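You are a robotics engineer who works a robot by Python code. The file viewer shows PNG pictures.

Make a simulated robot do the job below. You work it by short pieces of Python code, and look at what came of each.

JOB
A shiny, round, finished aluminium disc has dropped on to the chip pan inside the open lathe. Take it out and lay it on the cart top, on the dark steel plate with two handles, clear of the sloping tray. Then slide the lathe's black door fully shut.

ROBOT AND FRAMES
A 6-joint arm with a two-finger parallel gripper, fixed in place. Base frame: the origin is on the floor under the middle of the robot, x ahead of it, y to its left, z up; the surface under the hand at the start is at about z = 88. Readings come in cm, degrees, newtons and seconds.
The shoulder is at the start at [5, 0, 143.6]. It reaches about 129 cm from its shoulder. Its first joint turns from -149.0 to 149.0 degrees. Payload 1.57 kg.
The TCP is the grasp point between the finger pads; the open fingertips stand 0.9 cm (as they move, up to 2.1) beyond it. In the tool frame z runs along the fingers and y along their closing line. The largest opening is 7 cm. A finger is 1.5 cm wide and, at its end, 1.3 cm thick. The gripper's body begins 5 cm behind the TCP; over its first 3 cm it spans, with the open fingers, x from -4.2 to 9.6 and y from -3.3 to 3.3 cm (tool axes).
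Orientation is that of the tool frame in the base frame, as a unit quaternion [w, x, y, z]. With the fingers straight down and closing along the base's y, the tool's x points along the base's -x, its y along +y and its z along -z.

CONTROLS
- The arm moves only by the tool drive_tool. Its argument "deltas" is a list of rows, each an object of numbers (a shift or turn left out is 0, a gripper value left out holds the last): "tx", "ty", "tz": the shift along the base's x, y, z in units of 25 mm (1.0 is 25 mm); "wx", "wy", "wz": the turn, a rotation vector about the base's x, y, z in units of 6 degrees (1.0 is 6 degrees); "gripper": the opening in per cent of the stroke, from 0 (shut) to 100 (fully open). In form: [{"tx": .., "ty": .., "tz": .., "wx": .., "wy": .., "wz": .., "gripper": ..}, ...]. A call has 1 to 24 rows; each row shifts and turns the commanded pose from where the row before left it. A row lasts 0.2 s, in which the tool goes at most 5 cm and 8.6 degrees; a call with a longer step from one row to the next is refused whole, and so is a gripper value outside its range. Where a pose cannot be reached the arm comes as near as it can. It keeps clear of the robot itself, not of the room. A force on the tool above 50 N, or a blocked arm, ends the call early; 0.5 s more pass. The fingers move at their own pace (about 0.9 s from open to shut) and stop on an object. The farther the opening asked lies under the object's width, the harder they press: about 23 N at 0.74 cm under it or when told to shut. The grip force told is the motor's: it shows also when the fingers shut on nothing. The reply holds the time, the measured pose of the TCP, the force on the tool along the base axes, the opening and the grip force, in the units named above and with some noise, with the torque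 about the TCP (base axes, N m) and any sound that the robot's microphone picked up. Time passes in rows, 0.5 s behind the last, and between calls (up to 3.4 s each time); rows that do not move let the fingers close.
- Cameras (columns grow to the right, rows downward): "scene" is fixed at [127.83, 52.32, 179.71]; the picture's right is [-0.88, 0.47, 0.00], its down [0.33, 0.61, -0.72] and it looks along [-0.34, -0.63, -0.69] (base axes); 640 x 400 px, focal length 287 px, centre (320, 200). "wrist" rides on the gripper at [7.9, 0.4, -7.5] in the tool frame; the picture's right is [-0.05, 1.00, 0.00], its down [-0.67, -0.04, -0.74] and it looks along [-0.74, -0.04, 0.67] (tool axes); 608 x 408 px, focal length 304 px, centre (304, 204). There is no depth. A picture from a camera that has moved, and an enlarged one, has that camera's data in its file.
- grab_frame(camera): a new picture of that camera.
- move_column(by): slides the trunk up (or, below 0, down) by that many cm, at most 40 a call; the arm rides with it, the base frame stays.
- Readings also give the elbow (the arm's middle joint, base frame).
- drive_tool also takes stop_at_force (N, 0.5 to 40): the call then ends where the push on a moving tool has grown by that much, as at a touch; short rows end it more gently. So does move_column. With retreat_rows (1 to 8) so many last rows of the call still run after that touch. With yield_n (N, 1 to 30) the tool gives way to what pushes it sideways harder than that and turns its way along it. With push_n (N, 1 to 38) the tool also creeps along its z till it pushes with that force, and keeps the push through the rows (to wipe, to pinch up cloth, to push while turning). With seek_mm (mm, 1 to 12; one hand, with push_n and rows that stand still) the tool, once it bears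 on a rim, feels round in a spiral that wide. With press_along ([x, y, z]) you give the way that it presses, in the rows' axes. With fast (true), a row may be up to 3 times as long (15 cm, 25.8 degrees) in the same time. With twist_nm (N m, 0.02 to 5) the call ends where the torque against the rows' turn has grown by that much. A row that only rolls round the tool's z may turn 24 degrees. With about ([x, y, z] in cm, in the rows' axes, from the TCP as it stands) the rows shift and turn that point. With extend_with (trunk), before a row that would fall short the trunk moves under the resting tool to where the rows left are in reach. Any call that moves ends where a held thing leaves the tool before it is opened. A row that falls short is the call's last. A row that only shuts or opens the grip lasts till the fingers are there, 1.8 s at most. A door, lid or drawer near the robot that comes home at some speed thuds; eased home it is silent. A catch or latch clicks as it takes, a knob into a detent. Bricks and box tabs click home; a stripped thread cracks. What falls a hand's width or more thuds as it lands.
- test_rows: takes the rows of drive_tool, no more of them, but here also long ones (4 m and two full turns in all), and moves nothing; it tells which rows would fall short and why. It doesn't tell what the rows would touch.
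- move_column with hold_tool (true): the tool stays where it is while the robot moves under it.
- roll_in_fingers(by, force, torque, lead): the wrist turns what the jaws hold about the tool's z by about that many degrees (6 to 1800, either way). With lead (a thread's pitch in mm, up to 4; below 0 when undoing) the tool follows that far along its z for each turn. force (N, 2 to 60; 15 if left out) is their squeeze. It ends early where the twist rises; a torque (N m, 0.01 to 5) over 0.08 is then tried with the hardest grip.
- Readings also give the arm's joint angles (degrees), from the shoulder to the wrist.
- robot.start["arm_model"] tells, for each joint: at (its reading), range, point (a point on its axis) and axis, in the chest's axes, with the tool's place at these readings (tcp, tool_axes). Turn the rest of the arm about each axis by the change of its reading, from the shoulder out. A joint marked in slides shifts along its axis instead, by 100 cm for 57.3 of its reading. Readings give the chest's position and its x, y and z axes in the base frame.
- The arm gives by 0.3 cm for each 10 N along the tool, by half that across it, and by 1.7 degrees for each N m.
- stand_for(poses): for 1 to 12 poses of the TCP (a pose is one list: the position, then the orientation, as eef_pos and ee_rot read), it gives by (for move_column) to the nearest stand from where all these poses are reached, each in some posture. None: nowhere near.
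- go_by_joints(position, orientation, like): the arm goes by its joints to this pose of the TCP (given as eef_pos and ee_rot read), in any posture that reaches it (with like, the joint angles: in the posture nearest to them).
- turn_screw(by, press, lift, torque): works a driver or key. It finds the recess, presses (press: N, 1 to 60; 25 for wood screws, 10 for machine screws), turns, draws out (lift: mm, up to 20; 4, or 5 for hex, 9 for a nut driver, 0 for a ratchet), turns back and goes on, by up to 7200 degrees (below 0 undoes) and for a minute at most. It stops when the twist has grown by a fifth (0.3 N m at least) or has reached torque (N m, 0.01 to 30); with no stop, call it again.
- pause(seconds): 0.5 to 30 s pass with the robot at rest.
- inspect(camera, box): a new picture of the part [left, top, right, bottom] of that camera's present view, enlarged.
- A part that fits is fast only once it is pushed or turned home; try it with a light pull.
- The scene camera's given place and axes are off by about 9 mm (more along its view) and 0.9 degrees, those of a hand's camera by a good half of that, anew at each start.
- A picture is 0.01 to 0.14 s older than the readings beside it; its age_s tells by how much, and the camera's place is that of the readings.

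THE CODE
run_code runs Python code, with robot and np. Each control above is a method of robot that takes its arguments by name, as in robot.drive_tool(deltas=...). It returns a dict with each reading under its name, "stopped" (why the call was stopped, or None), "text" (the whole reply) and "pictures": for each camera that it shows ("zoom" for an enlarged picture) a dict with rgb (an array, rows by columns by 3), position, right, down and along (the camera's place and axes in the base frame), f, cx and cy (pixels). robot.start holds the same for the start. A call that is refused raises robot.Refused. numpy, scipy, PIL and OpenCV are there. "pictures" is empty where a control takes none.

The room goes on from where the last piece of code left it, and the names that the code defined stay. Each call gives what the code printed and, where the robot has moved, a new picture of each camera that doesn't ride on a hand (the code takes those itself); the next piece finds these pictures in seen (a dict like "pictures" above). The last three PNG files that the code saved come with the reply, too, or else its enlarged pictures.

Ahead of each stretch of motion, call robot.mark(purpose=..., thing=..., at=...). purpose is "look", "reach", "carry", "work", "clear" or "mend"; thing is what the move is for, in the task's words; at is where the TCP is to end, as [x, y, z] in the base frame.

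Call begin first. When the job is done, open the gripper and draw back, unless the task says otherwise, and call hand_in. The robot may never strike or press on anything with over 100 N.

Request:
begin()

```text
The code runs in /workdir/runs/start0.
time_s: 0.0
eef_pos: [73.68, 1.06, 124.97]
ee_rot: [0.0, 0.0, 1.0, 0.0]
wrist_force: [0.6, 0.2, -0.2]
wrist_torque: [0.01, 0.0, 0.0]
finger_gap: 6.96
gripper_force: 0.0
joint angles: [-0.9, 0.0, 5.9, 5.9, 0.0, -90.0, 0.9]
elbow: [63.78, 1.02, 143.73]
trunk travel left (down, up): [-93.1, 3.9]
chest position: [0.08, 0.04, 143.58]
chest axes: [[1.0, 0.0, -0.0001], [0.0, 1.0, 0.0], [0.0001, 0.0, 1.0]]
at 0 s; pictures: scene
```

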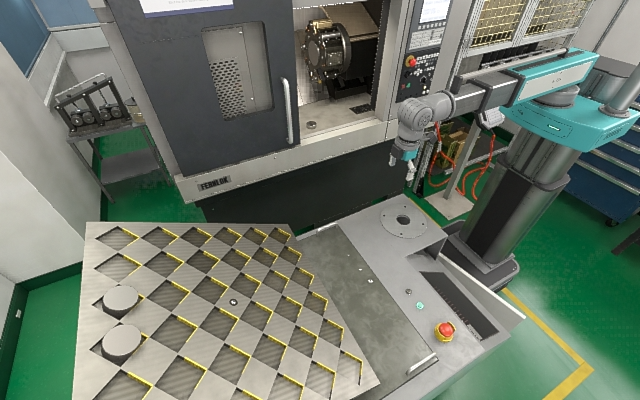

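```python
import numpy as np, json
print(robot.start.keys())
print(robot.start['arm_model'])
print(robot.start['text'])
from PIL import Image
def save(p,name,scale=1):
    im=Image.fromarray(np.asarray(p['rgb']).astype(np.uint8))
    if scale!=1: im=im.resize((im.width*scale,im.height*scale),Image.LANCZOS)
    im.save(name)
s=robot.grab_frame(camera='scene')['pictures']['scene']
save(s,'s.png',2)
w=robot.grab_frame(camera='wrist')['pictures']['wrist']
save(w,'w.png',2)
print({k:v for k,v in s.items() if k!='rgb'})
print({k:v for k,v in w.items() if k!='rgb'})
z=robot.inspect(camera='scene',box=[260,0,420,160])['pictures']['zoom']
save(z,'z.png')
print({k:v for k,v in z.items() if k!='rgb'}, z['rgb'].shape)
```

```text
dict_keys(['stopped', 'text', 'time_s', 'eef_pos', 'ee_rot', 'wrist_force', 'wrist_torque', 'finger_gap', 'gripper_force', 'joint angles', 'elbow', 'trunk travel left (down, up)', 'chest position', 'chest axes', 'pictures', 'arm_model'])
{'at': [-0.93, 0.0, 5.91, 5.91, 0.0, -90.0, 0.93], 'range': [[-147.0, 147.0], [0.0, 0.0], [0.0, 18.0], [0.0, 18.0], [-164.0, 164.0], [-115.0, 115.0], [-172.0, 172.0]], 'point': [[4.99, 0.0, -10.98], [4.98, 0.0, 0.02], [51.29, 0.75, 0.02], [63.61, 0.95, 0.02], [63.61, 0.95, 0.02], [73.61, 1.11, 0.02], [73.61, 1.11, -6.48]], 'axis': [[0.0001, 0.0, -1.0], [0.0, 0.0, 0.0], [0.9999, 0.0163, 0.0001], [0.9999, 0.0163, 0.0001], [0.9999, 0.0163, 0.0001], [0.0162, -0.9999, 0.0], [0.0001, 0.0, -1.0]], 'slides': [False, False, True, True, False, False, False], 'tcp': [73.61, 1.11, -18.59], 'tool_axes': [[-1.0, -0.0001, -0.0001], [-0.0001, 1.0, 0.0], [0.0001, 0.0, -1.0]]}
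time_s: 0.0
eef_pos: [73.68, 1.06, 124.97]
ee_rot: [0.0, 0.0, 1.0, 0.0]
wrist_force: [0.6, 0.2, -0.2]
wrist_torque: [0.01, 0.0, 0.0]
finger_gap: 6.96
gripper_force: 0.0
joint angles: [-0.9, 0.0, 5.9, 5.9, 0.0, -90.0, 0.9]
elbow: [63.78, 1.02, 143.73]
trunk travel left (down, up): [-93.1, 3.9]
chest position: [0.08, 0.04, 143.58]
chest axes: [[1.0, 0.0, -0.0001], [0.0, 1.0, 0.0], [0.0001, 0.0, 1.0]]
{'position': array([127.83,  52.32, 179.71]), 'right': array([-0.8807,  0.4737,  0.    ]), 'down': array([ 0.3287,  0.6112, -0.72  ]), 'along': array([-0.341 , -0.6341, -0.694 ]), 'f': 286.6, 'cx': 320.0, 'cy': 200.0, 'age_s': 0.043}
{'position': array([ 65.64,   1.75, 132.41]), 'right': array([ 0.0516,  0.9987, -0.    ]), 'down': array([ 0.6656, -0.0343,  0.7455]), 'along': array([ 0.7446, -0.0385, -0.6665]), 'f': 304.3, 'cx': 304.0, 'cy': 204.0, 'age_s': 0.026}
{'position': array([127.83,  52.32, 179.71]), 'right': array([-0.8807,  0.4737,  0.    ]), 'down': array([ 0.3287,  0.6112, -0.72  ]), 'along': array([-0.341 , -0.6341, -0.694 ]), 'f': 716.6, 'cx': 270.0, 'cy': 500.0, 'age_s': 0.043} (400, 640, 3)
at 0 s; pictures: s.png, w.png, z.png
```

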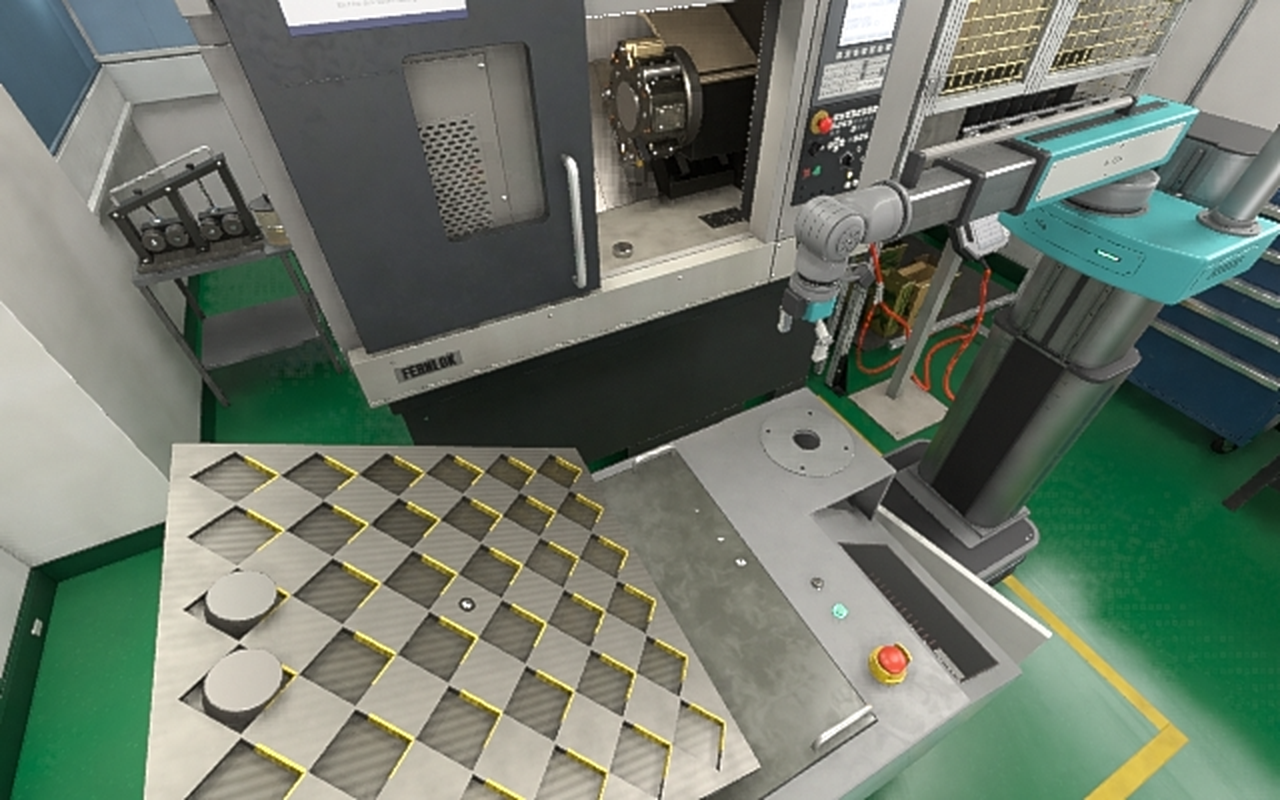

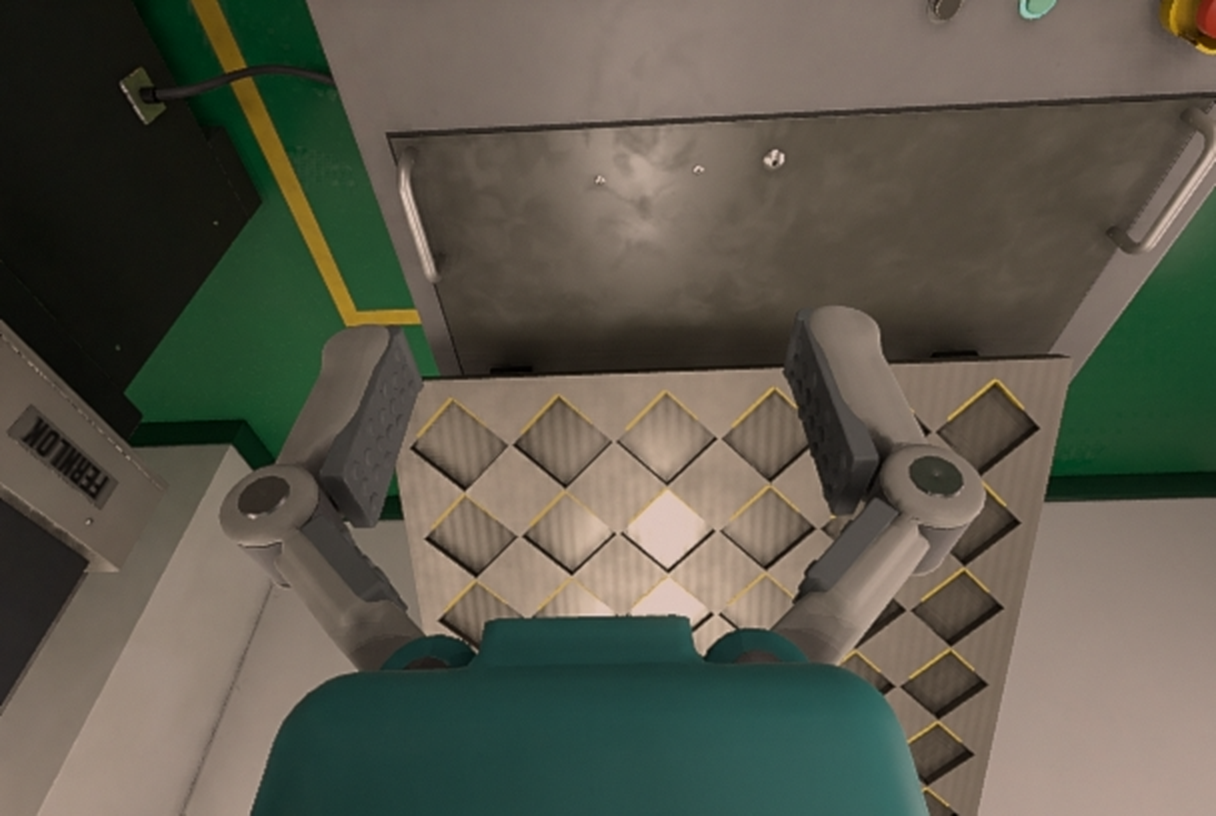

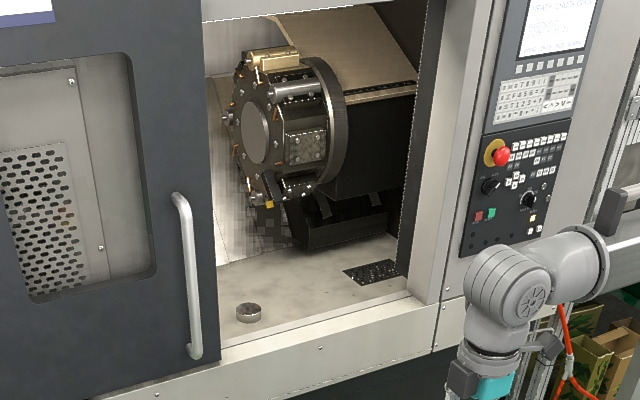

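```python
def zoom(cam,box,name,scale=2):
    z=robot.inspect(camera=cam,box=box)['pictures']['zoom']
    save(z,name,scale); return z
z1=zoom('scene',[272,90,368,150],'z1.png')
z2=zoom('scene',[270,0,430,100],'z2.png')
z3=zoom('scene',[160,60,400,210],'z3.png')
for z in (z1,z2,z3): print(z['f'],z['cx'],z['cy'],z['rgb'].shape)
```

```text
1910.8 320.0 733.3 (400, 640, 3)
1146.5 200.0 800.0 (400, 640, 3)
764.3 426.7 373.3 (400, 640, 3)
at 0 s; pictures: z1.png, z2.png, z3.png
```

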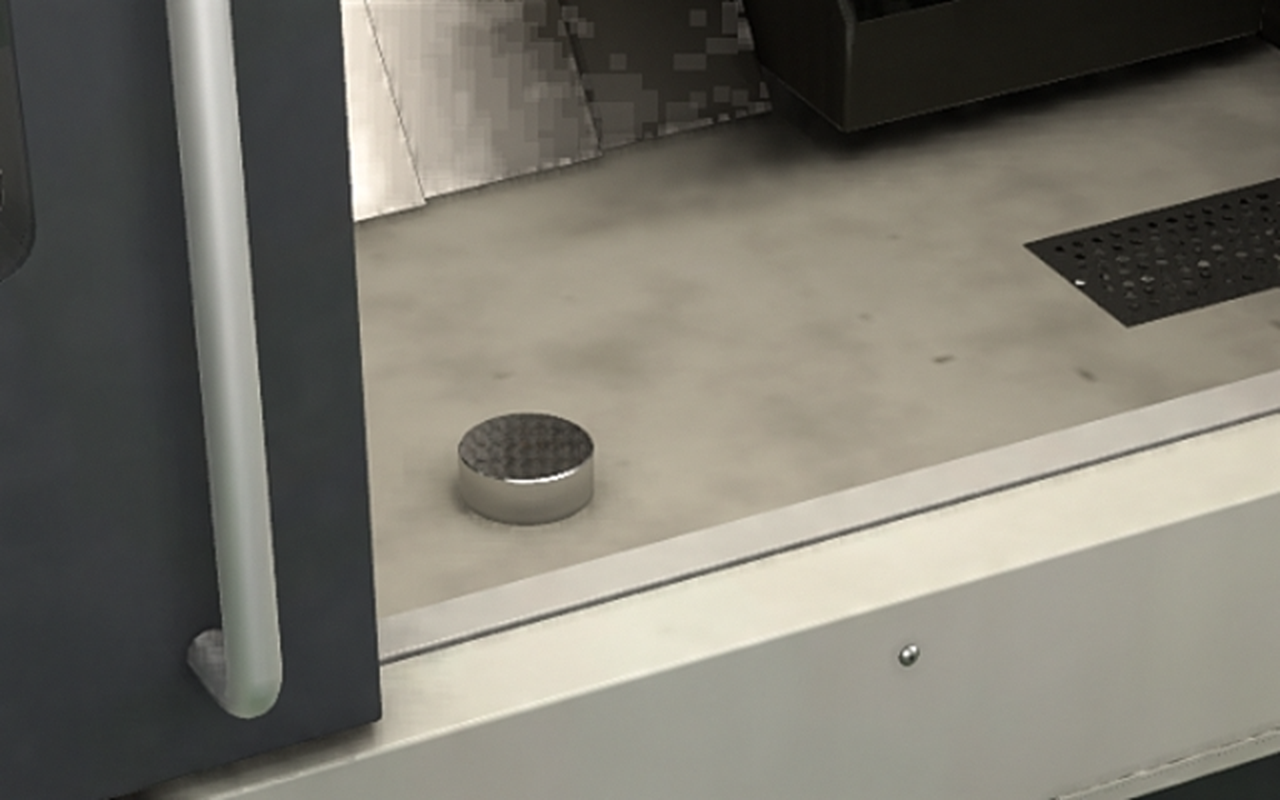

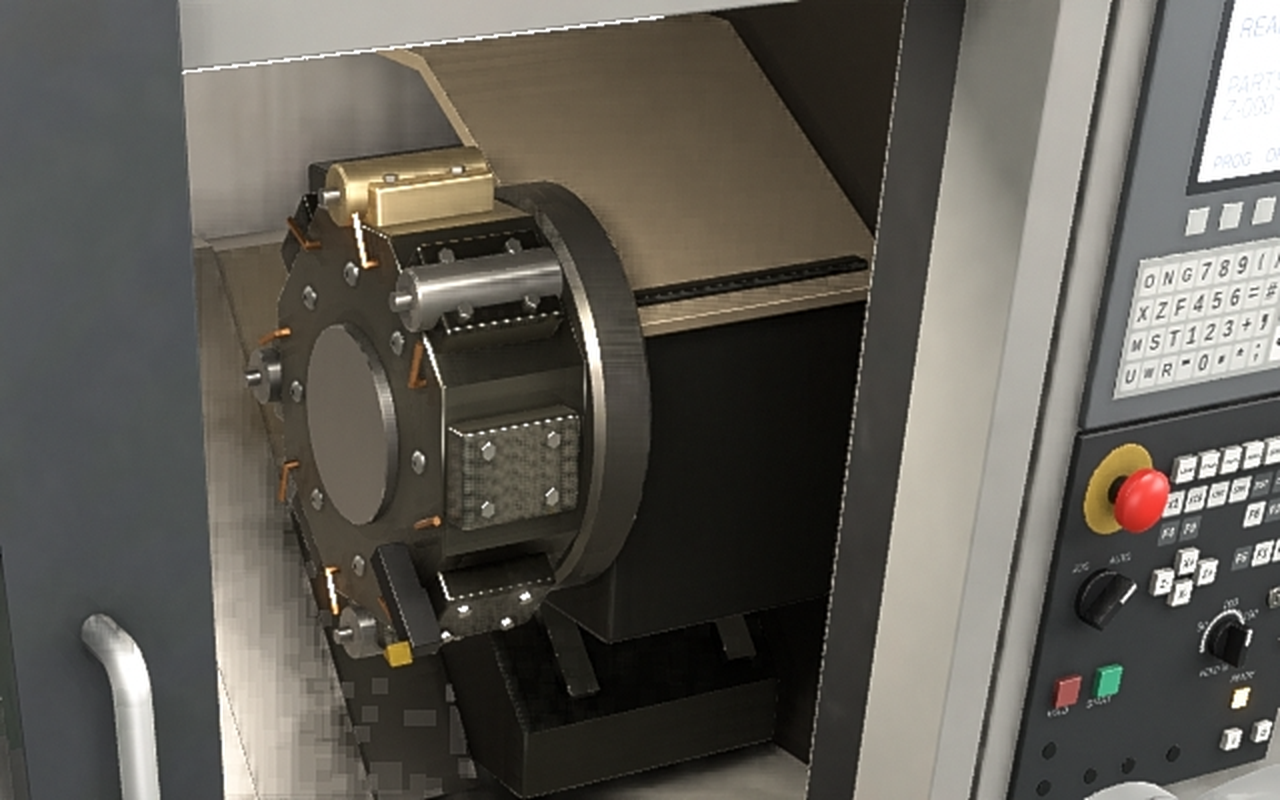

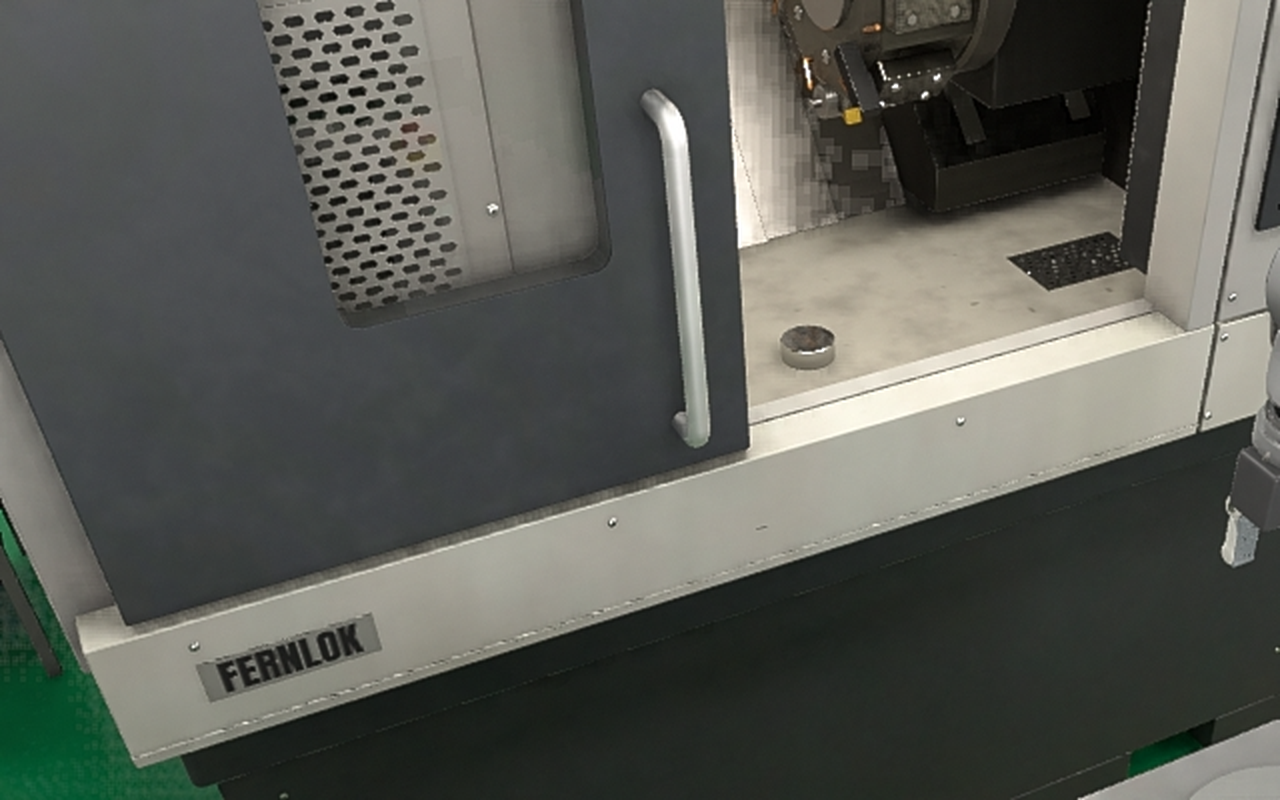

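```python
z4=zoom('wrist',[0,140,120,320],'z4.png')
z5=zoom('scene',[160,150,256,210],'z5.png')
z6=zoom('scene',[280,200,480,390],'z6.png')
for z in (z4,z5,z6): print(z['f'],z['cx'],z['cy'],z['rgb'].shape)
```

```text
689.8 689.1 145.1 (408, 608, 3)
1910.8 1066.7 333.3 (400, 640, 3)
603.4 193.7 0.0 (400, 640, 3)
at 0 s; pictures: z4.png, z5.png, z6.png
```

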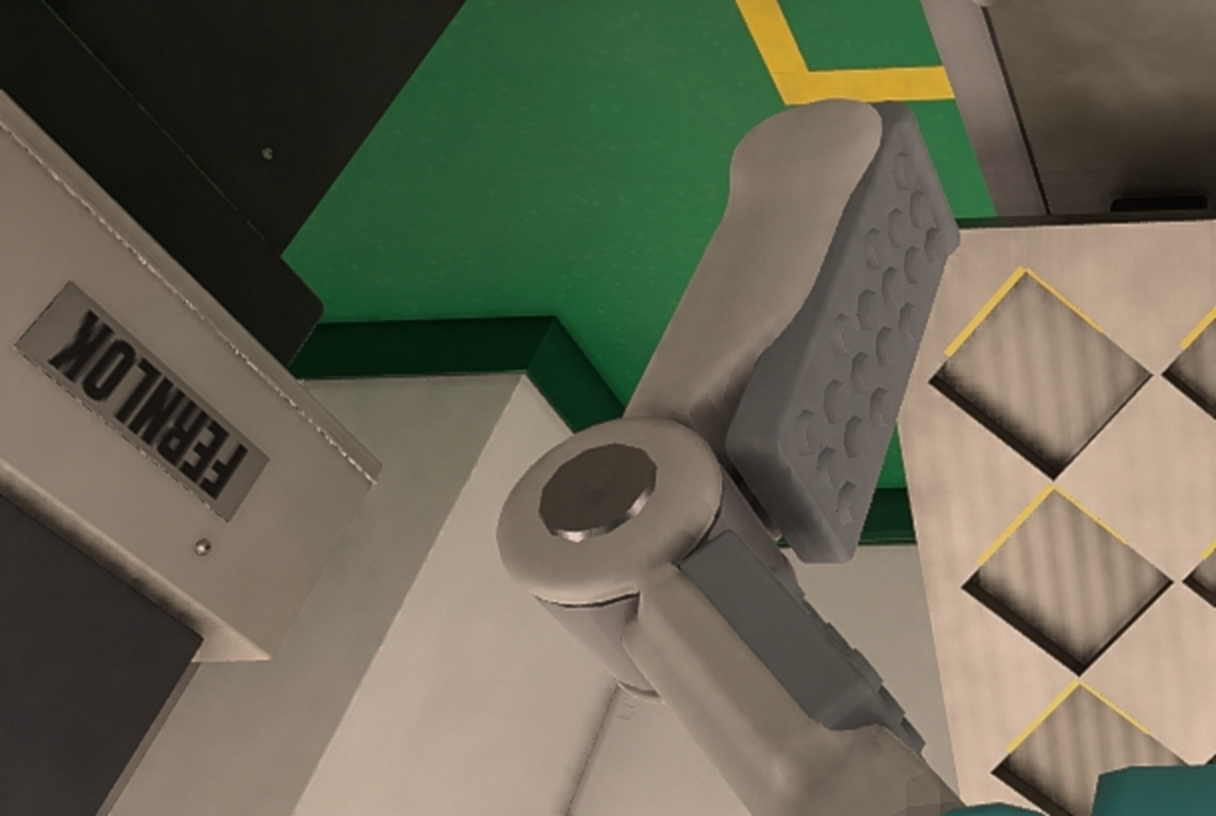

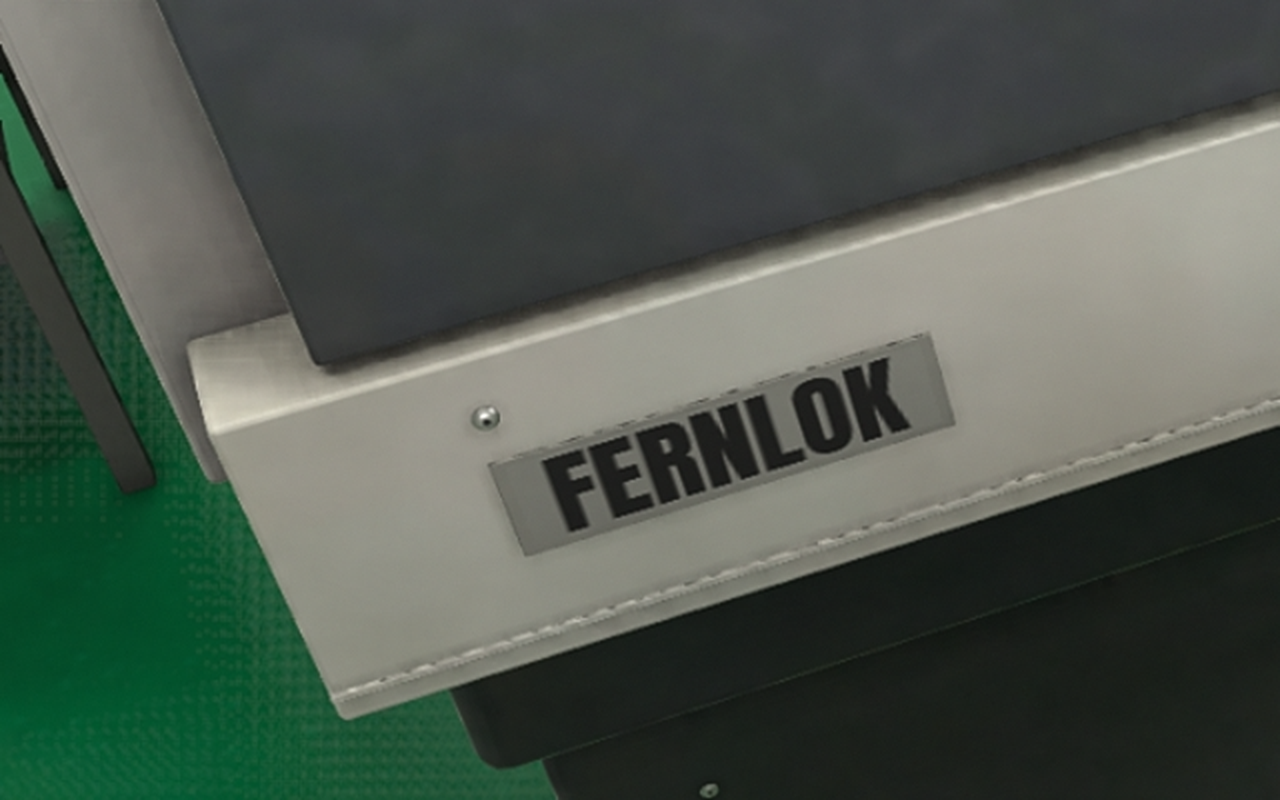

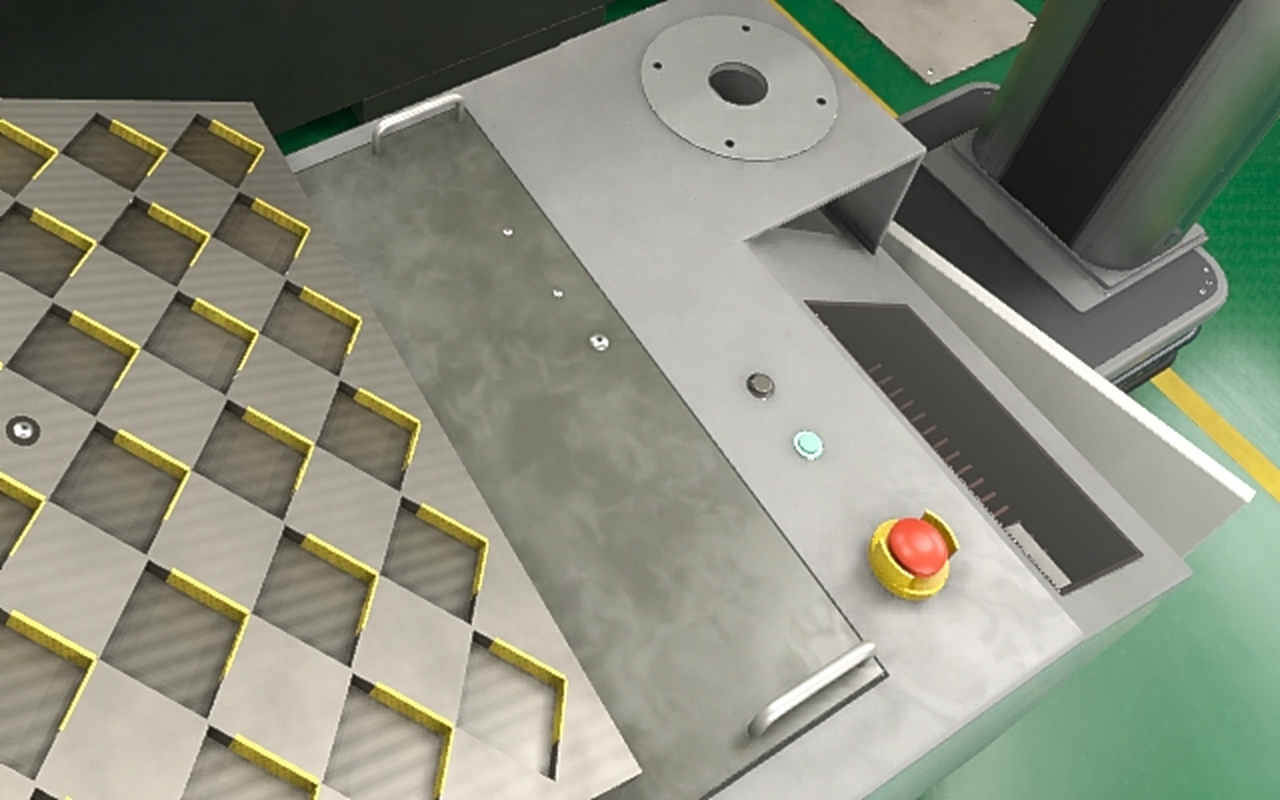

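```python
def ray(p,u,v,sc=2):
    u=u/sc; v=v/sc
    d=np.array(p['along'])+np.array(p['right'])*(u-p['cx'])/p['f']+np.array(p['down'])*(v-p['cy'])/p['f']
    return np.array(p['position'],float), d/np.linalg.norm(d)
def tri(*rays):
    A=np.zeros((3,3));b=np.zeros(3)
    for o,d in rays:
        M=np.eye(3)-np.outer(d,d);A+=M;b+=M@o
    X=np.linalg.solve(A,b)
    return X.round(2),[round(float(np.linalg.norm(np.cross(X-o,d))),2) for o,d in rays]
def onz(r,z):
    o,d=r; return (o+d*(z-o[2])/d[2]).round(2)
def onpl(r,p0,n):
    o,d=r; return (o+d*((np.array(p0)-o)@n)/(d@n)).round(2)
def proj(p,X,sc=2):
    v=np.array(X,float)-p['position']; a=v@p['along']
    return np.array([p['cx']+p['f']*(v@p['right'])/a, p['cy']+p['f']*(v@p['down'])/a])*sc
pairs={'screw':((z5,485,417),(z4,202,547)),
'signTL':((z5,488,463),(z4,227,521)),
'signBL':((z5,526,556),(z4,269,459)),
'signTR':((z5,930,333),(z4,16,345)),
'signBR':((z5,956,423),(z4,71,281)),
'sillcorner':((z5,212,433),(z4,271,658)),
'sillbot':((z5,343,719),(z4,381,468)),
'doorcorner':((z5,320,366),(z4,202,639)),
'basescrew':((z5,709,791),(z4,267,153)),
'ps1':((z6,507,232),(w,600,180)),
'ps2':((z6,558,293),(w,699,170)),
'ps3':((z6,599,342),(w,774,158)),
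'btn':((z6,808,443),(w,1037,3)),
'platecorner':((z6,464,104),(w,388,133)),
'trayc1':((z6,641,772),(w,1069,357)),
}
for k,(a,b) in pairs.items(): print(k,tri(ray(*a),ray(*b)))
```

```text
screw (array([130.2 , -68.34,  90.99]), [0.13, 0.13])
signTL (array([130.68, -68.38,  88.97]), [0.13, 0.13])
signBL (array([130.63, -68.17,  84.63]), [0.18, 0.18])
signTR (array([114.55, -67.89,  89.1 ]), [0.07, 0.07])
signBR (array([114.54, -67.79,  84.83]), [0.13, 0.13])
sillcorner (array([138.66, -68.55,  93.52]), [0.15, 0.15])
sillbot (array([138.65, -68.48,  79.72]), [0.25, 0.25])
doorcorner (array([134.65, -69.5 ,  94.31]), [0.18, 0.18])
basescrew (array([127.48, -79.61,  60.32]), [0.23, 0.23])
ps1 (array([88.13,  0.44, 88.76]), [0.56, 0.56])
ps2 (array([87.71,  7.91, 88.71]), [0.61, 0.61])
ps3 (array([87.24, 13.42, 88.4 ]), [0.57, 0.57])
btn (array([78.05, 28.5 , 88.19]), [0.71, 0.71])
platecorner (array([ 83.72, -14.31,  89.14]), [0.5, 0.5])
trayc1 (array([104.55,  41.11,  93.11]), [0.59, 0.59])
at 0 s; pictures: none, as the robot has not moved
```

```python
for nm,(u,v) in {'sill front L':(86,652),'sill front mid':(748,462),'sill front R':(1190,332),'sill front R2':(1215,324),'sill groove L':(750,426),'sill groove R':(1147,312),'sill back L':(750,407),'sill back R':(1144,298),'doorcornerR':(749,449),'doorcornerL':(130,624)}.items():
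    print(nm,onz(ray(z3,u,v),93.5),onz(ray(z3,u,v),94.3))
for z in (93,90,88,85,80,75):
    a=onz(ray(z1,458,446),z+2);b=onz(ray(z1,594,446),z+2)
    print(z,'top centre',onz(ray(z1,526,446),z+2),'dia',np.linalg.norm(a-b).round(2),'bottom front',onz(ray(z1,526,524),z),'top front',onz(ray(z1,526,480),z+2))
n=np.array([0,1.,0])
for yy in (-69.3,-66,-64.5):
  print(yy,[onpl(ray(z3,u,v),[0,yy,0],n) for u,v in [(652,100),(675,130),(696,430),(683,424)]])
print('door edge',[onpl(ray(z3,u,v),[0,-68,0],n) for u,v in [(749,449),(722,0)]])
print('top of opening',[[onpl(ray(z2,u,v),[0,yy,0],n) for u,v in [(184,72),(660,18)]] for yy in (-70,-75)])
print('right jamb',[[onpl(ray(z2,u,v),[0,yy,0],n) for u,v in [(905,5),(808,790),(965,5),(857,790),(1065,5),(935,790)]] for yy in (-68,-75)])
```

```text
sill front L [138.55 -68.44  93.5 ] [138.46 -67.32  94.3 ]
sill front mid [ 75.26 -67.86  93.5 ] [ 75.74 -66.74  94.3 ]
sill front R [ 19.95 -67.92  93.5 ] [ 20.95 -66.8   94.3 ]
sill front R2 [ 16.32 -68.04  93.5 ] [ 17.35 -66.92  94.3 ]
sill groove L [ 72.2 -73.8  93.5] [ 72.72 -72.62  94.3 ]
sill groove R [ 21.48 -73.99  93.5 ] [ 22.47 -72.82  94.3 ]
sill back L [ 70.61 -77.13  93.5 ] [ 71.14 -75.93  94.3 ]
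sill back R [ 19.8  -76.88  93.5 ] [ 20.8  -75.68  94.3 ]
doorcornerR [ 74.15 -69.94  93.5 ] [ 74.65 -68.81  94.3 ]
doorcornerL [134.53 -70.62  93.5 ] [134.46 -69.47  94.3 ]
93 top centre [ 59.87 -84.69  95.  ] dia 6.02 bottom front [ 61.37 -81.84  93.  ] top front [ 61.21 -82.05  95.  ]
90 top centre [ 57.46 -89.54  92.  ] dia 6.22 bottom front [ 59.07 -86.48  90.  ] top front [ 58.85 -86.81  92.  ]
88 top centre [ 55.86 -92.77  90.  ] dia 6.36 bottom front [ 57.54 -89.57  88.  ] top front [ 57.28 -89.98  90.  ]
85 top centre [ 53.45 -97.63  87.  ] dia 6.57 bottom front [ 55.24 -94.21  85.  ] top front [ 54.92 -94.74  87.  ]
80 top centre [  49.44 -105.71   82.  ] dia 6.93 bottom front [  51.41 -101.95   80.  ] top front [  50.99 -102.67   82.  ]
75 top centre [  45.43 -113.8    77.  ] dia 7.29 bottom front [  47.58 -109.69   75.  ] top front [  47.06 -110.61   77.  ]
-69.3 [array([ 81.48, -69.3 , 130.12]), array([ 79.65, -69.3 , 127.27]), array([ 79.99, -69.3 ,  97.84]), array([ 81.29, -69.3 ,  98.91])]
-66 [array([ 82.73, -66.  , 131.46]), array([ 80.95, -66.  , 128.69]), array([ 81.29, -66.  , 100.07]), array([ 82.56, -66.  , 101.1 ])]
-64.5 [array([ 83.31, -64.5 , 132.07]), array([ 81.55, -64.5 , 129.34]), array([ 81.88, -64.5 , 101.08]), array([ 83.13, -64.5 , 102.1 ])]
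door edge [array([ 75.  , -68.  ,  94.87]), array([ 75.19, -68.  , 137.39])]
top of opening [[array([ 74.1 , -70.  , 155.58]), array([ 46.33, -70.  , 155.63])], [array([ 71.9, -75. , 154.6]), array([ 43.  , -75.  , 154.65])]]
right jamb [[array([ 31.62, -68.  , 155.37]), array([ 31.38, -68.  , 110.62]), array([ 27.41, -68.  , 155.05]), array([ 27.09, -68.  , 109.7 ]), array([ 20.15, -68.  , 154.5 ]), array([ 20.02, -68.  , 108.17])], [array([ 26.02, -75.  , 153.95]), array([ 25.77, -75.  , 106.61]), array([ 21.57, -75.  , 153.62]), array([ 21.23, -75.  , 105.63]), array([ 13.88, -75.  , 153.03]), array([ 13.75, -75.  , 104.01])]]
at 0 s; pictures: none, as the robot has not moved
```

```python
z7=zoom('scene',[370,40,640,230],'z7.png')
z8=zoom('scene',[375,80,495,190],'z8.png')
print('stand foot',onz(ray(s,900,398),0))
o,d=ray(s,982,235)
for z in (90,100,110,120,130): print(z,onz((o,d),z))
for yy in (-100,-110,-120,-130): print(yy,'turret centre',onpl(ray(z2,348,424),[0,yy,0],n),'tip',onpl(ray(z2,398,655),[0,yy,0],n))
print('box foot',onz(ray(z1,848,132),92),'cover foot',onz(ray(z1,424,205),92),onz(ray(z1,770,110),92))
```

```text
stand foot [-64.91 -57.19   0.  ]
90 [-49.31 -44.88  90.  ]
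100 [-29.56 -34.05 100.  ]
110 [ -9.81 -23.21 110.  ]
120 [  9.93 -12.38 120.  ]
130 [ 29.68  -1.54 130.  ]
-100 turret centre [  50.01 -100.    128.09] tip [  46.09 -100.    111.44]
-110 turret centre [  44.9  -110.    124.71] tip [  40.72 -110.    106.96]
-120 turret centre [  39.79 -120.    121.32] tip [  35.35 -120.    102.48]
-130 turret centre [  34.68 -130.    117.93] tip [  29.99 -130.     98.  ]
box foot [  28.   -110.54   92.  ] cover foot [  51.   -113.49   92.  ] [  30.27 -114.72   92.  ]
at 0 s; pictures: z7.png, z8.png
```

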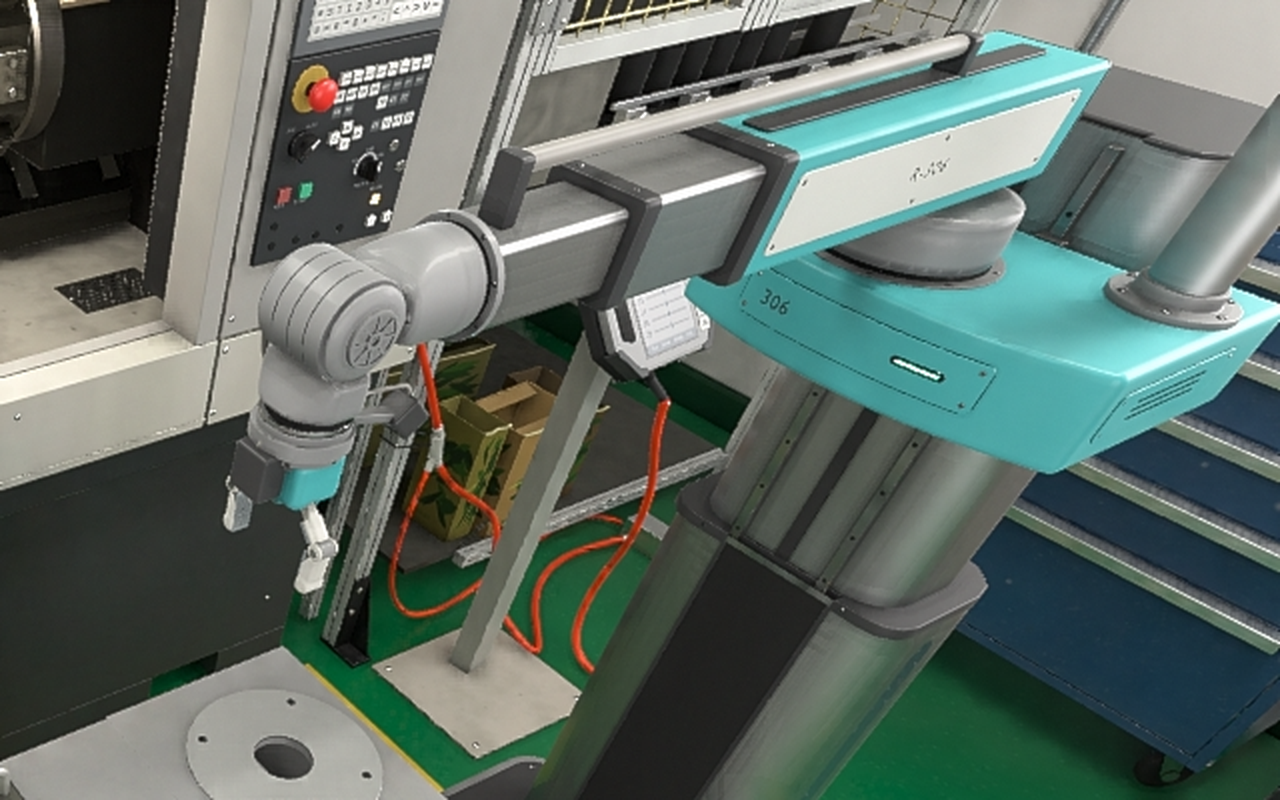

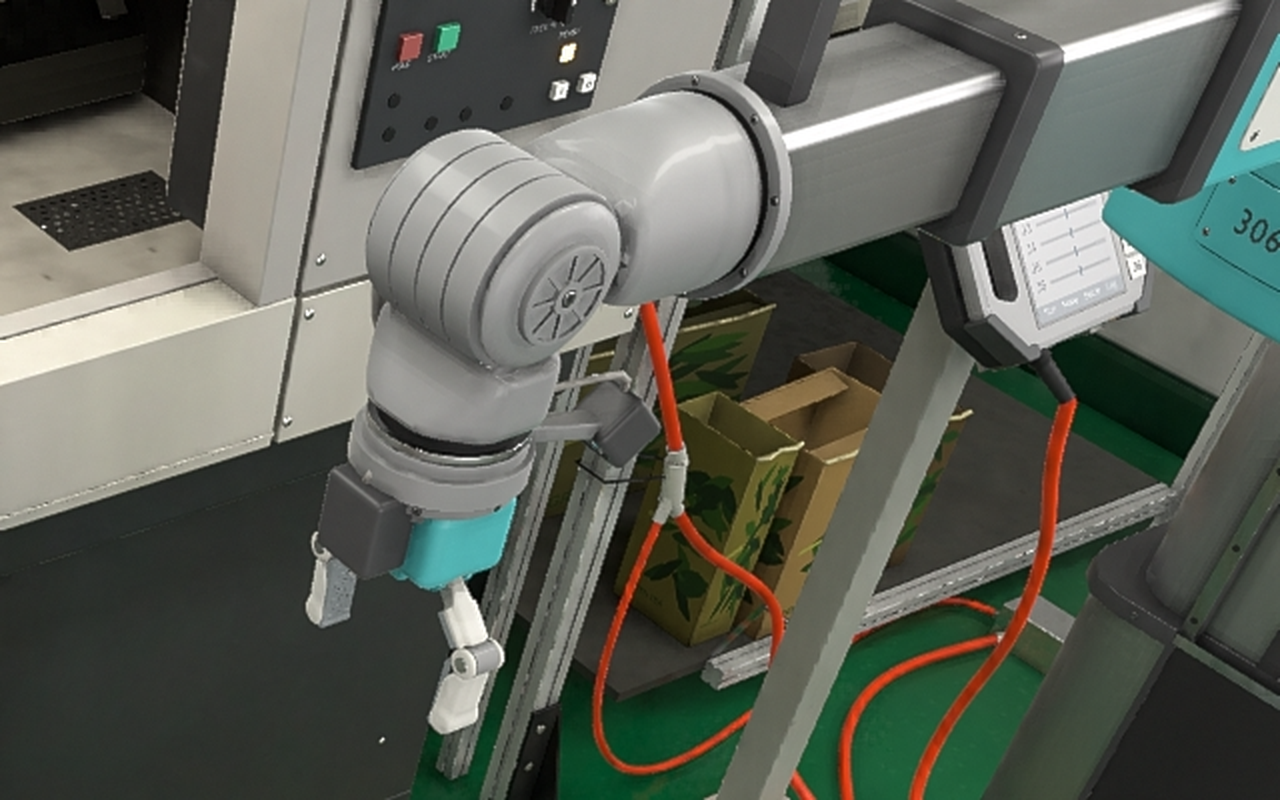

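```python
from scipy.spatial.transform import Rotation as Rot, Slerp
def q2R(q): return Rot.from_quat([q[1],q[2],q[3],q[0]])
def R2q(R):
    q=R.as_quat(); return [q[3],q[0],q[1],q[2]]
R0=q2R([0,0,1,0])
def Rdown(yaw): return Rot.from_euler('z',yaw,degrees=True)*R0
cmdP=np.array(robot.start['eef_pos'],float); cmdR=q2R(robot.start['ee_rot'])
def rows_from(poses,P=None,R=None,grips=None):
    P=cmdP if P is None else P; R=cmdR if R is None else R
    out=[]
    for i,(p,r) in enumerate(poses):
        d=(np.array(p)-P)/2.5; wv=(r*R.inv()).as_rotvec(degrees=True)/6
        row=dict(tx=float(d[0]),ty=float(d[1]),tz=float(d[2]),wx=float(wv[0]),wy=float(wv[1]),wz=float(wv[2]))
        if grips is not None and grips[i] is not None: row['gripper']=float(grips[i])
        out.append(row);P=np.array(p,float);R=r
    return out
def pol(az,r,z): return np.array([5+r*np.cos(np.radians(az)),r*np.sin(np.radians(az)),z])
t=robot.test_rows(deltas=rows_from([(pol(-20,68,120),Rdown(-20)),(pol(-40,68,115),Rdown(-40)),(pol(-57,68,110),Rdown(-57)),(pol(-57,101,102),Rdown(-57)),(pol(-57,101,93),Rdown(-57))]))
print(t['text'])
print(robot.stand_for(poses=[list(pol(-57,101,93))+R2q(Rdown(-57))])['text'])
```

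```text
would fall short: row 1, 2, 3, 4, 5 (row 1: the arm can't take that pose from this posture; short by 24.2 cm and 19.0 degrees; no clear posture reaches the last pose from here; with extend_with the robot looks for a place from which the rows are in reach)
by: None
at 0 s; pictures: scene
```

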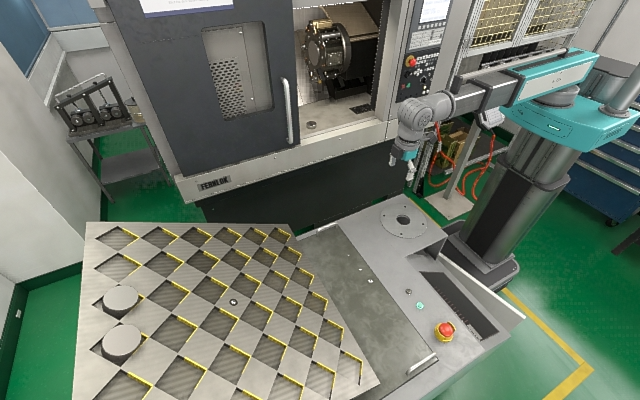

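```python
def T(poses,**k):
    print(robot.test_rows(deltas=rows_from(poses,**k))['text'])
z0=124.97
T([(pol(-20,68,z0),Rdown(-20))])
T([(pol(-20,68,z0),Rdown(-20)),(pol(-40,68,z0),Rdown(-40)),(pol(-57,68,z0),Rdown(-57)),(pol(-57,101,z0),Rdown(-57))])
for dz in (-1,-2,-3,-5,-10,3): T([(cmdP+[0,0,dz],R0)])
for z in (125,120,110,100,93):
    print(z,robot.stand_for(poses=[list(pol(-57,101,z))+R2q(Rdown(-57))])['text'], robot.stand_for(poses=[list(pol(0,80,z))+R2q(Rdown(0))])['text'])
```

```text
every row is in reach
would fall short: row 4 (row 4: the arm can't take that pose from this posture; short by 33.2 cm and 0.0 degrees; another posture of the arm reaches the last pose; with extend_with the robot looks for a place from which the rows are in reach)
would fall short: row 1 (row 1: the arm can't take that pose from this posture; short by 1.0 cm and 0.0 degrees; no clear posture reaches the last pose from here; with extend_with the robot looks for a place from which the rows are in reach)
would fall short: row 1 (row 1: the arm can't take that pose from this posture; short by 2.0 cm and 0.0 degrees; no clear posture reaches the last pose from here; with extend_with the robot looks for a place from which the rows are in reach)
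would fall short: row 1 (row 1: the arm can't take that pose from this posture; short by 2.9 cm and 0.0 degrees; no clear posture reaches the last pose from here; with extend_with the robot looks for a place from which the rows are in reach)
would fall short: row 1 (row 1: the arm can't take that pose from this posture; short by 4.9 cm and 0.0 degrees; the last pose is in reach with the trunk moved by -5.0 cm; with extend_with the robot looks for a place from which the rows are in reach)
would fall short: row 1 (row 1: the arm can't take that pose from this posture; short by 9.9 cm and 0.0 degrees; the last pose is in reach with the trunk moved by -10.0 cm; with extend_with the robot looks for a place from which the rows are in reach)
would fall short: row 1 (row 1: the arm can't take that pose from this posture; short by 3.1 cm and 0.0 degrees; no clear posture reaches the last pose from here; with extend_with the robot looks for a place from which the rows are in reach)
125 by: 0.0 by: 0.0
120 by: None by: None
110 by: None by: None
100 by: None by: None
93 by: None by: None
at 0 s; pictures: scene
```

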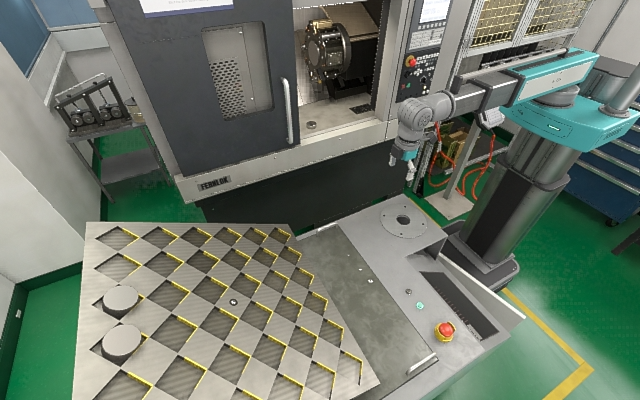

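```python
sw=[(pol(-a,68.7,z0),Rdown(-a)) for a in (19,38,57)]
T(sw+[(pol(-57,r,z0),Rdown(-57)) for r in np.arange(72,113,4)])
T([(pol(0.9,r,z0),Rdown(0)) for r in np.arange(72,113,4)])
T([(pol(0.9,r,z0),Rdown(0)) for r in np.arange(66,42,-4)])
T(sw+[(pol(-57,r,z0),Rdown(-57)) for r in (80,90,101)])
```

```text
would fall short: row 3, 4, 5, 6, 7, 9, 13, 14 (row 3: the arm can't take that pose from this posture; short by 5.7 cm and 5.0 degrees; no clear posture reaches the last pose from here; with extend_with the robot looks for a place from which the rows are in reach)
would fall short: row 11 (row 11: joint 2, 3 at its end (1 is at the shoulder); short by 0.8 cm and 0.0 degrees; no clear posture reaches the last pose from here; with extend_with the robot looks for a place from which the rows are in reach)
would fall short: row 6 (row 6: joint 2, 3 at its end (1 is at the shoulder); short by 3.0 cm and 0.0 degrees; no clear posture reaches the last pose from here; with extend_with the robot looks for a place from which the rows are in reach)
would fall short: row 3, 4, 5 (row 3: the arm can't take that pose from this posture; short by 5.7 cm and 5.0 degrees; another posture of the arm reaches the last pose; with extend_with the robot looks for a place from which the rows are in reach)
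at 0 s; pictures: scene
```

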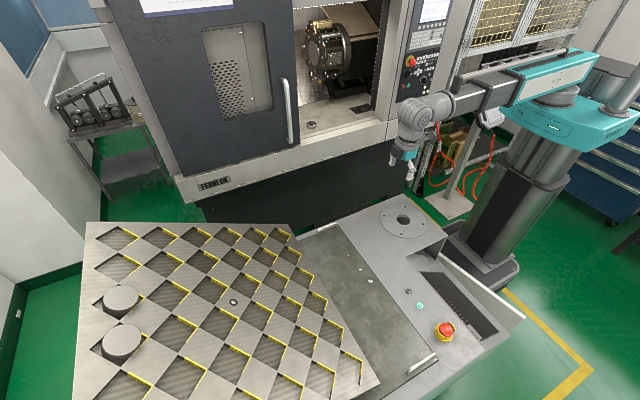

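```python
for dz in (0,0.02,-0.02,0.05,-0.05,0.1,-0.1):
    sw=[(pol(-a,68.7,z0+dz),Rdown(-a)) for a in np.linspace(0,57,16)[1:]]
    print(dz,end=' ');T(sw+[(pol(-57,r,z0+dz),Rdown(-57)) for r in np.arange(72,102,4)])
```

```text
0 would fall short: row 13, 15, 16, 17, 18, 20 (row 13: the arm can't take that pose from this posture; short by 1.2 cm and 1.0 degrees; another posture of the arm reaches the last pose; with extend_with the robot looks for a place from which the rows are in reach)
0.02 would fall short: row 13, 15, 16, 17, 18, 20 (row 13: the arm can't take that pose from this posture; short by 2.3 cm and 2.0 degrees; another posture of the arm reaches the last pose; with extend_with the robot looks for a place from which the rows are in reach)
-0.02 would fall short: row 13, 15, 16, 17, 18, 20 (row 13: the arm can't take that pose from this posture; short by 1.2 cm and 1.0 degrees; another posture of the arm reaches the last pose; with extend_with the robot looks for a place from which the rows are in reach)
0.05 would fall short: row 13, 14, 15, 16, 17, 18, 20, 23 (row 13: the arm can't take that pose from this posture; short by 2.3 cm and 2.0 degrees; another posture of the arm reaches the last pose; with extend_with the robot looks for a place from which the rows are in reach)
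-0.05 would fall short: row 15, 16, 17 (row 15: the arm can't take that pose from this posture; short by 3.5 cm and 3.0 degrees; another posture of the arm reaches the last pose; with extend_with the robot looks for a place from which the rows are in reach)
0.1 would fall short: row 13, 14, 15, 16, 17, 18, 20, 21, 22, 23 (row 13: the arm can't take that pose from this posture; short by 3.5 cm and 3.0 degrees; another posture of the arm reaches the last pose; with extend_with the robot looks for a place from which the rows are in reach)
-0.1 would fall short: row 4, 5, 15 (row 4: the arm can't take that pose from this posture; short by 1.2 cm and 1.0 degrees; another posture of the arm reaches the last pose; with extend_with the robot looks for a place from which the rows are in reach)
at 0 s; pictures: scene
```

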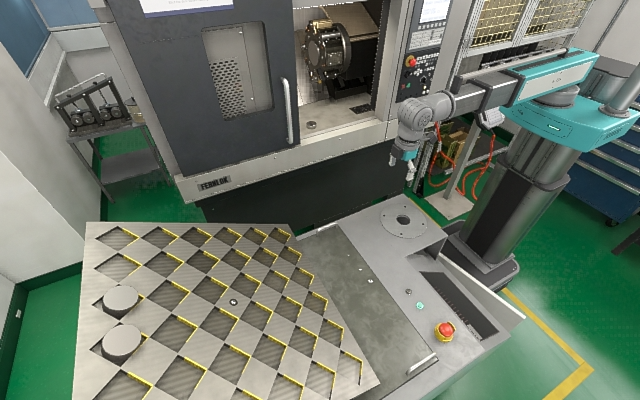

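```python
import re
def TT(poses,**k):
    t=robot.test_rows(deltas=rows_from(poses,**k))['text']
    return 'ok' if t.startswith('every') else t.split('(')[0][18:]
for dz in (-0.3,-0.2,-0.15,-0.1,-0.07,-0.03,0.15,0.2,0.3):
    sw=[(pol(-a,68.7,z0+dz),Rdown(-a)) for a in np.linspace(0,57,16)[1:]]
    print(dz,TT(sw+[(pol(-57,r,z0+dz),Rdown(-57)) for r in np.arange(72,102,4)]))
for dz in (-0.5,-0.3,-0.2,-0.15,-0.1,0.1,0.15,0.2,0.3,0.5):
    print('here',dz,TT([(cmdP+[0,0,dz],R0),(cmdP+[3,0,dz],R0),(cmdP+[6,0,dz],R0)]))
```

```text
-0.3 row 2, 3, 4, 5, 6, 7, 8, 9, 10, 11 
-0.2 row 4, 5, 6, 8, 9, 10 
-0.15 row 4, 5, 6, 8, 15 
-0.1 row 4, 5, 15 
-0.07 row 4, 15, 16, 17 
-0.03 row 15, 16, 17, 18, 20 
0.15 row 12, 13, 14, 15, 16, 17, 18, 19, 20, 21, 22, 23 
0.2 row 1, 12, 13, 14, 15, 16, 17, 18, 19, 20, 21, 22, 23 
0.3 row 1, 2, 3, 11, 12, 13, 14, 15, 16, 17, 18, 19, 20, 21, 22, 23 
here -0.5 row 1 
here -0.3 ok
here -0.2 ok
here -0.15 ok
here -0.1 ok
here 0.1 ok
here 0.15 ok
here 0.2 row 2 
here 0.3 row 1 
here 0.5 row 1
at 0 s; pictures: scene
```

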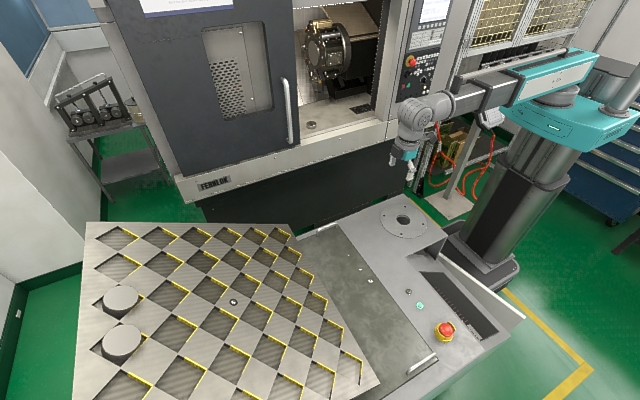

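```python
def ease(n):
    # trapezoid profile, n fractions ending at 1
    v=np.minimum(1,np.minimum(np.arange(1,n+1),np.arange(n,0,-1))/3.0)
    return np.cumsum(v)/v.sum()
f=ease(20)
az=0.9+(-58-0.9)*f
dz=np.interp(-az,[0,38,48,58],[0,0,-0.15,-0.2])
poses=[(pol(a,68.7+2*ff,z0+d),Rdown(-58*ff)) for a,ff,d in zip(az,f,dz)]
print(TT(poses))
poses+= [(pol(-58,70.7,z0-0.2-d),Rdown(-58)) for d in (1,2.5)]
robot.mark(purpose='reach',thing='aluminium disc',at=[float(x) for x in poses[-1][0]])
r=robot.drive_tool(deltas=rows_from(poses))
print(r['text'])
w1=robot.grab_frame(camera='wrist')['pictures']['wrist']; save(w1,'w1.png',2)
```

```text
ok
time_s: 4.5
eef_pos: [42.32, -59.95, 124.92]
ee_rot: [0.0, 0.485, 0.874, 0.001]
wrist_force: [1.0, 0.5, -0.3]
wrist_torque: [0.0, -0.01, 0.03]
finger_gap: 6.96
gripper_force: 0.0
joint angles: [58.1, 0.0, 6.5, 6.5, 0.1, -90.0, -0.1]
elbow: [37.04, -51.33, 143.32]
out of reach, approached as far as the arm can: row 21 (row 21: the arm can't take that pose from this posture; short by 1.2 cm and 0.0 degrees)
joints allow a turn about the tool's z of: [170.0, -170.0]
trunk travel left (down, up): [-93.1, 3.9]
chest position: [0.07, 0.02, 143.58]
chest axes: [[1.0, 0.0, -0.0001], [0.0, 1.0, 0.0001], [0.0001, -0.0001, 1.0]]
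at 4 s; pictures: scene, w1.png
```

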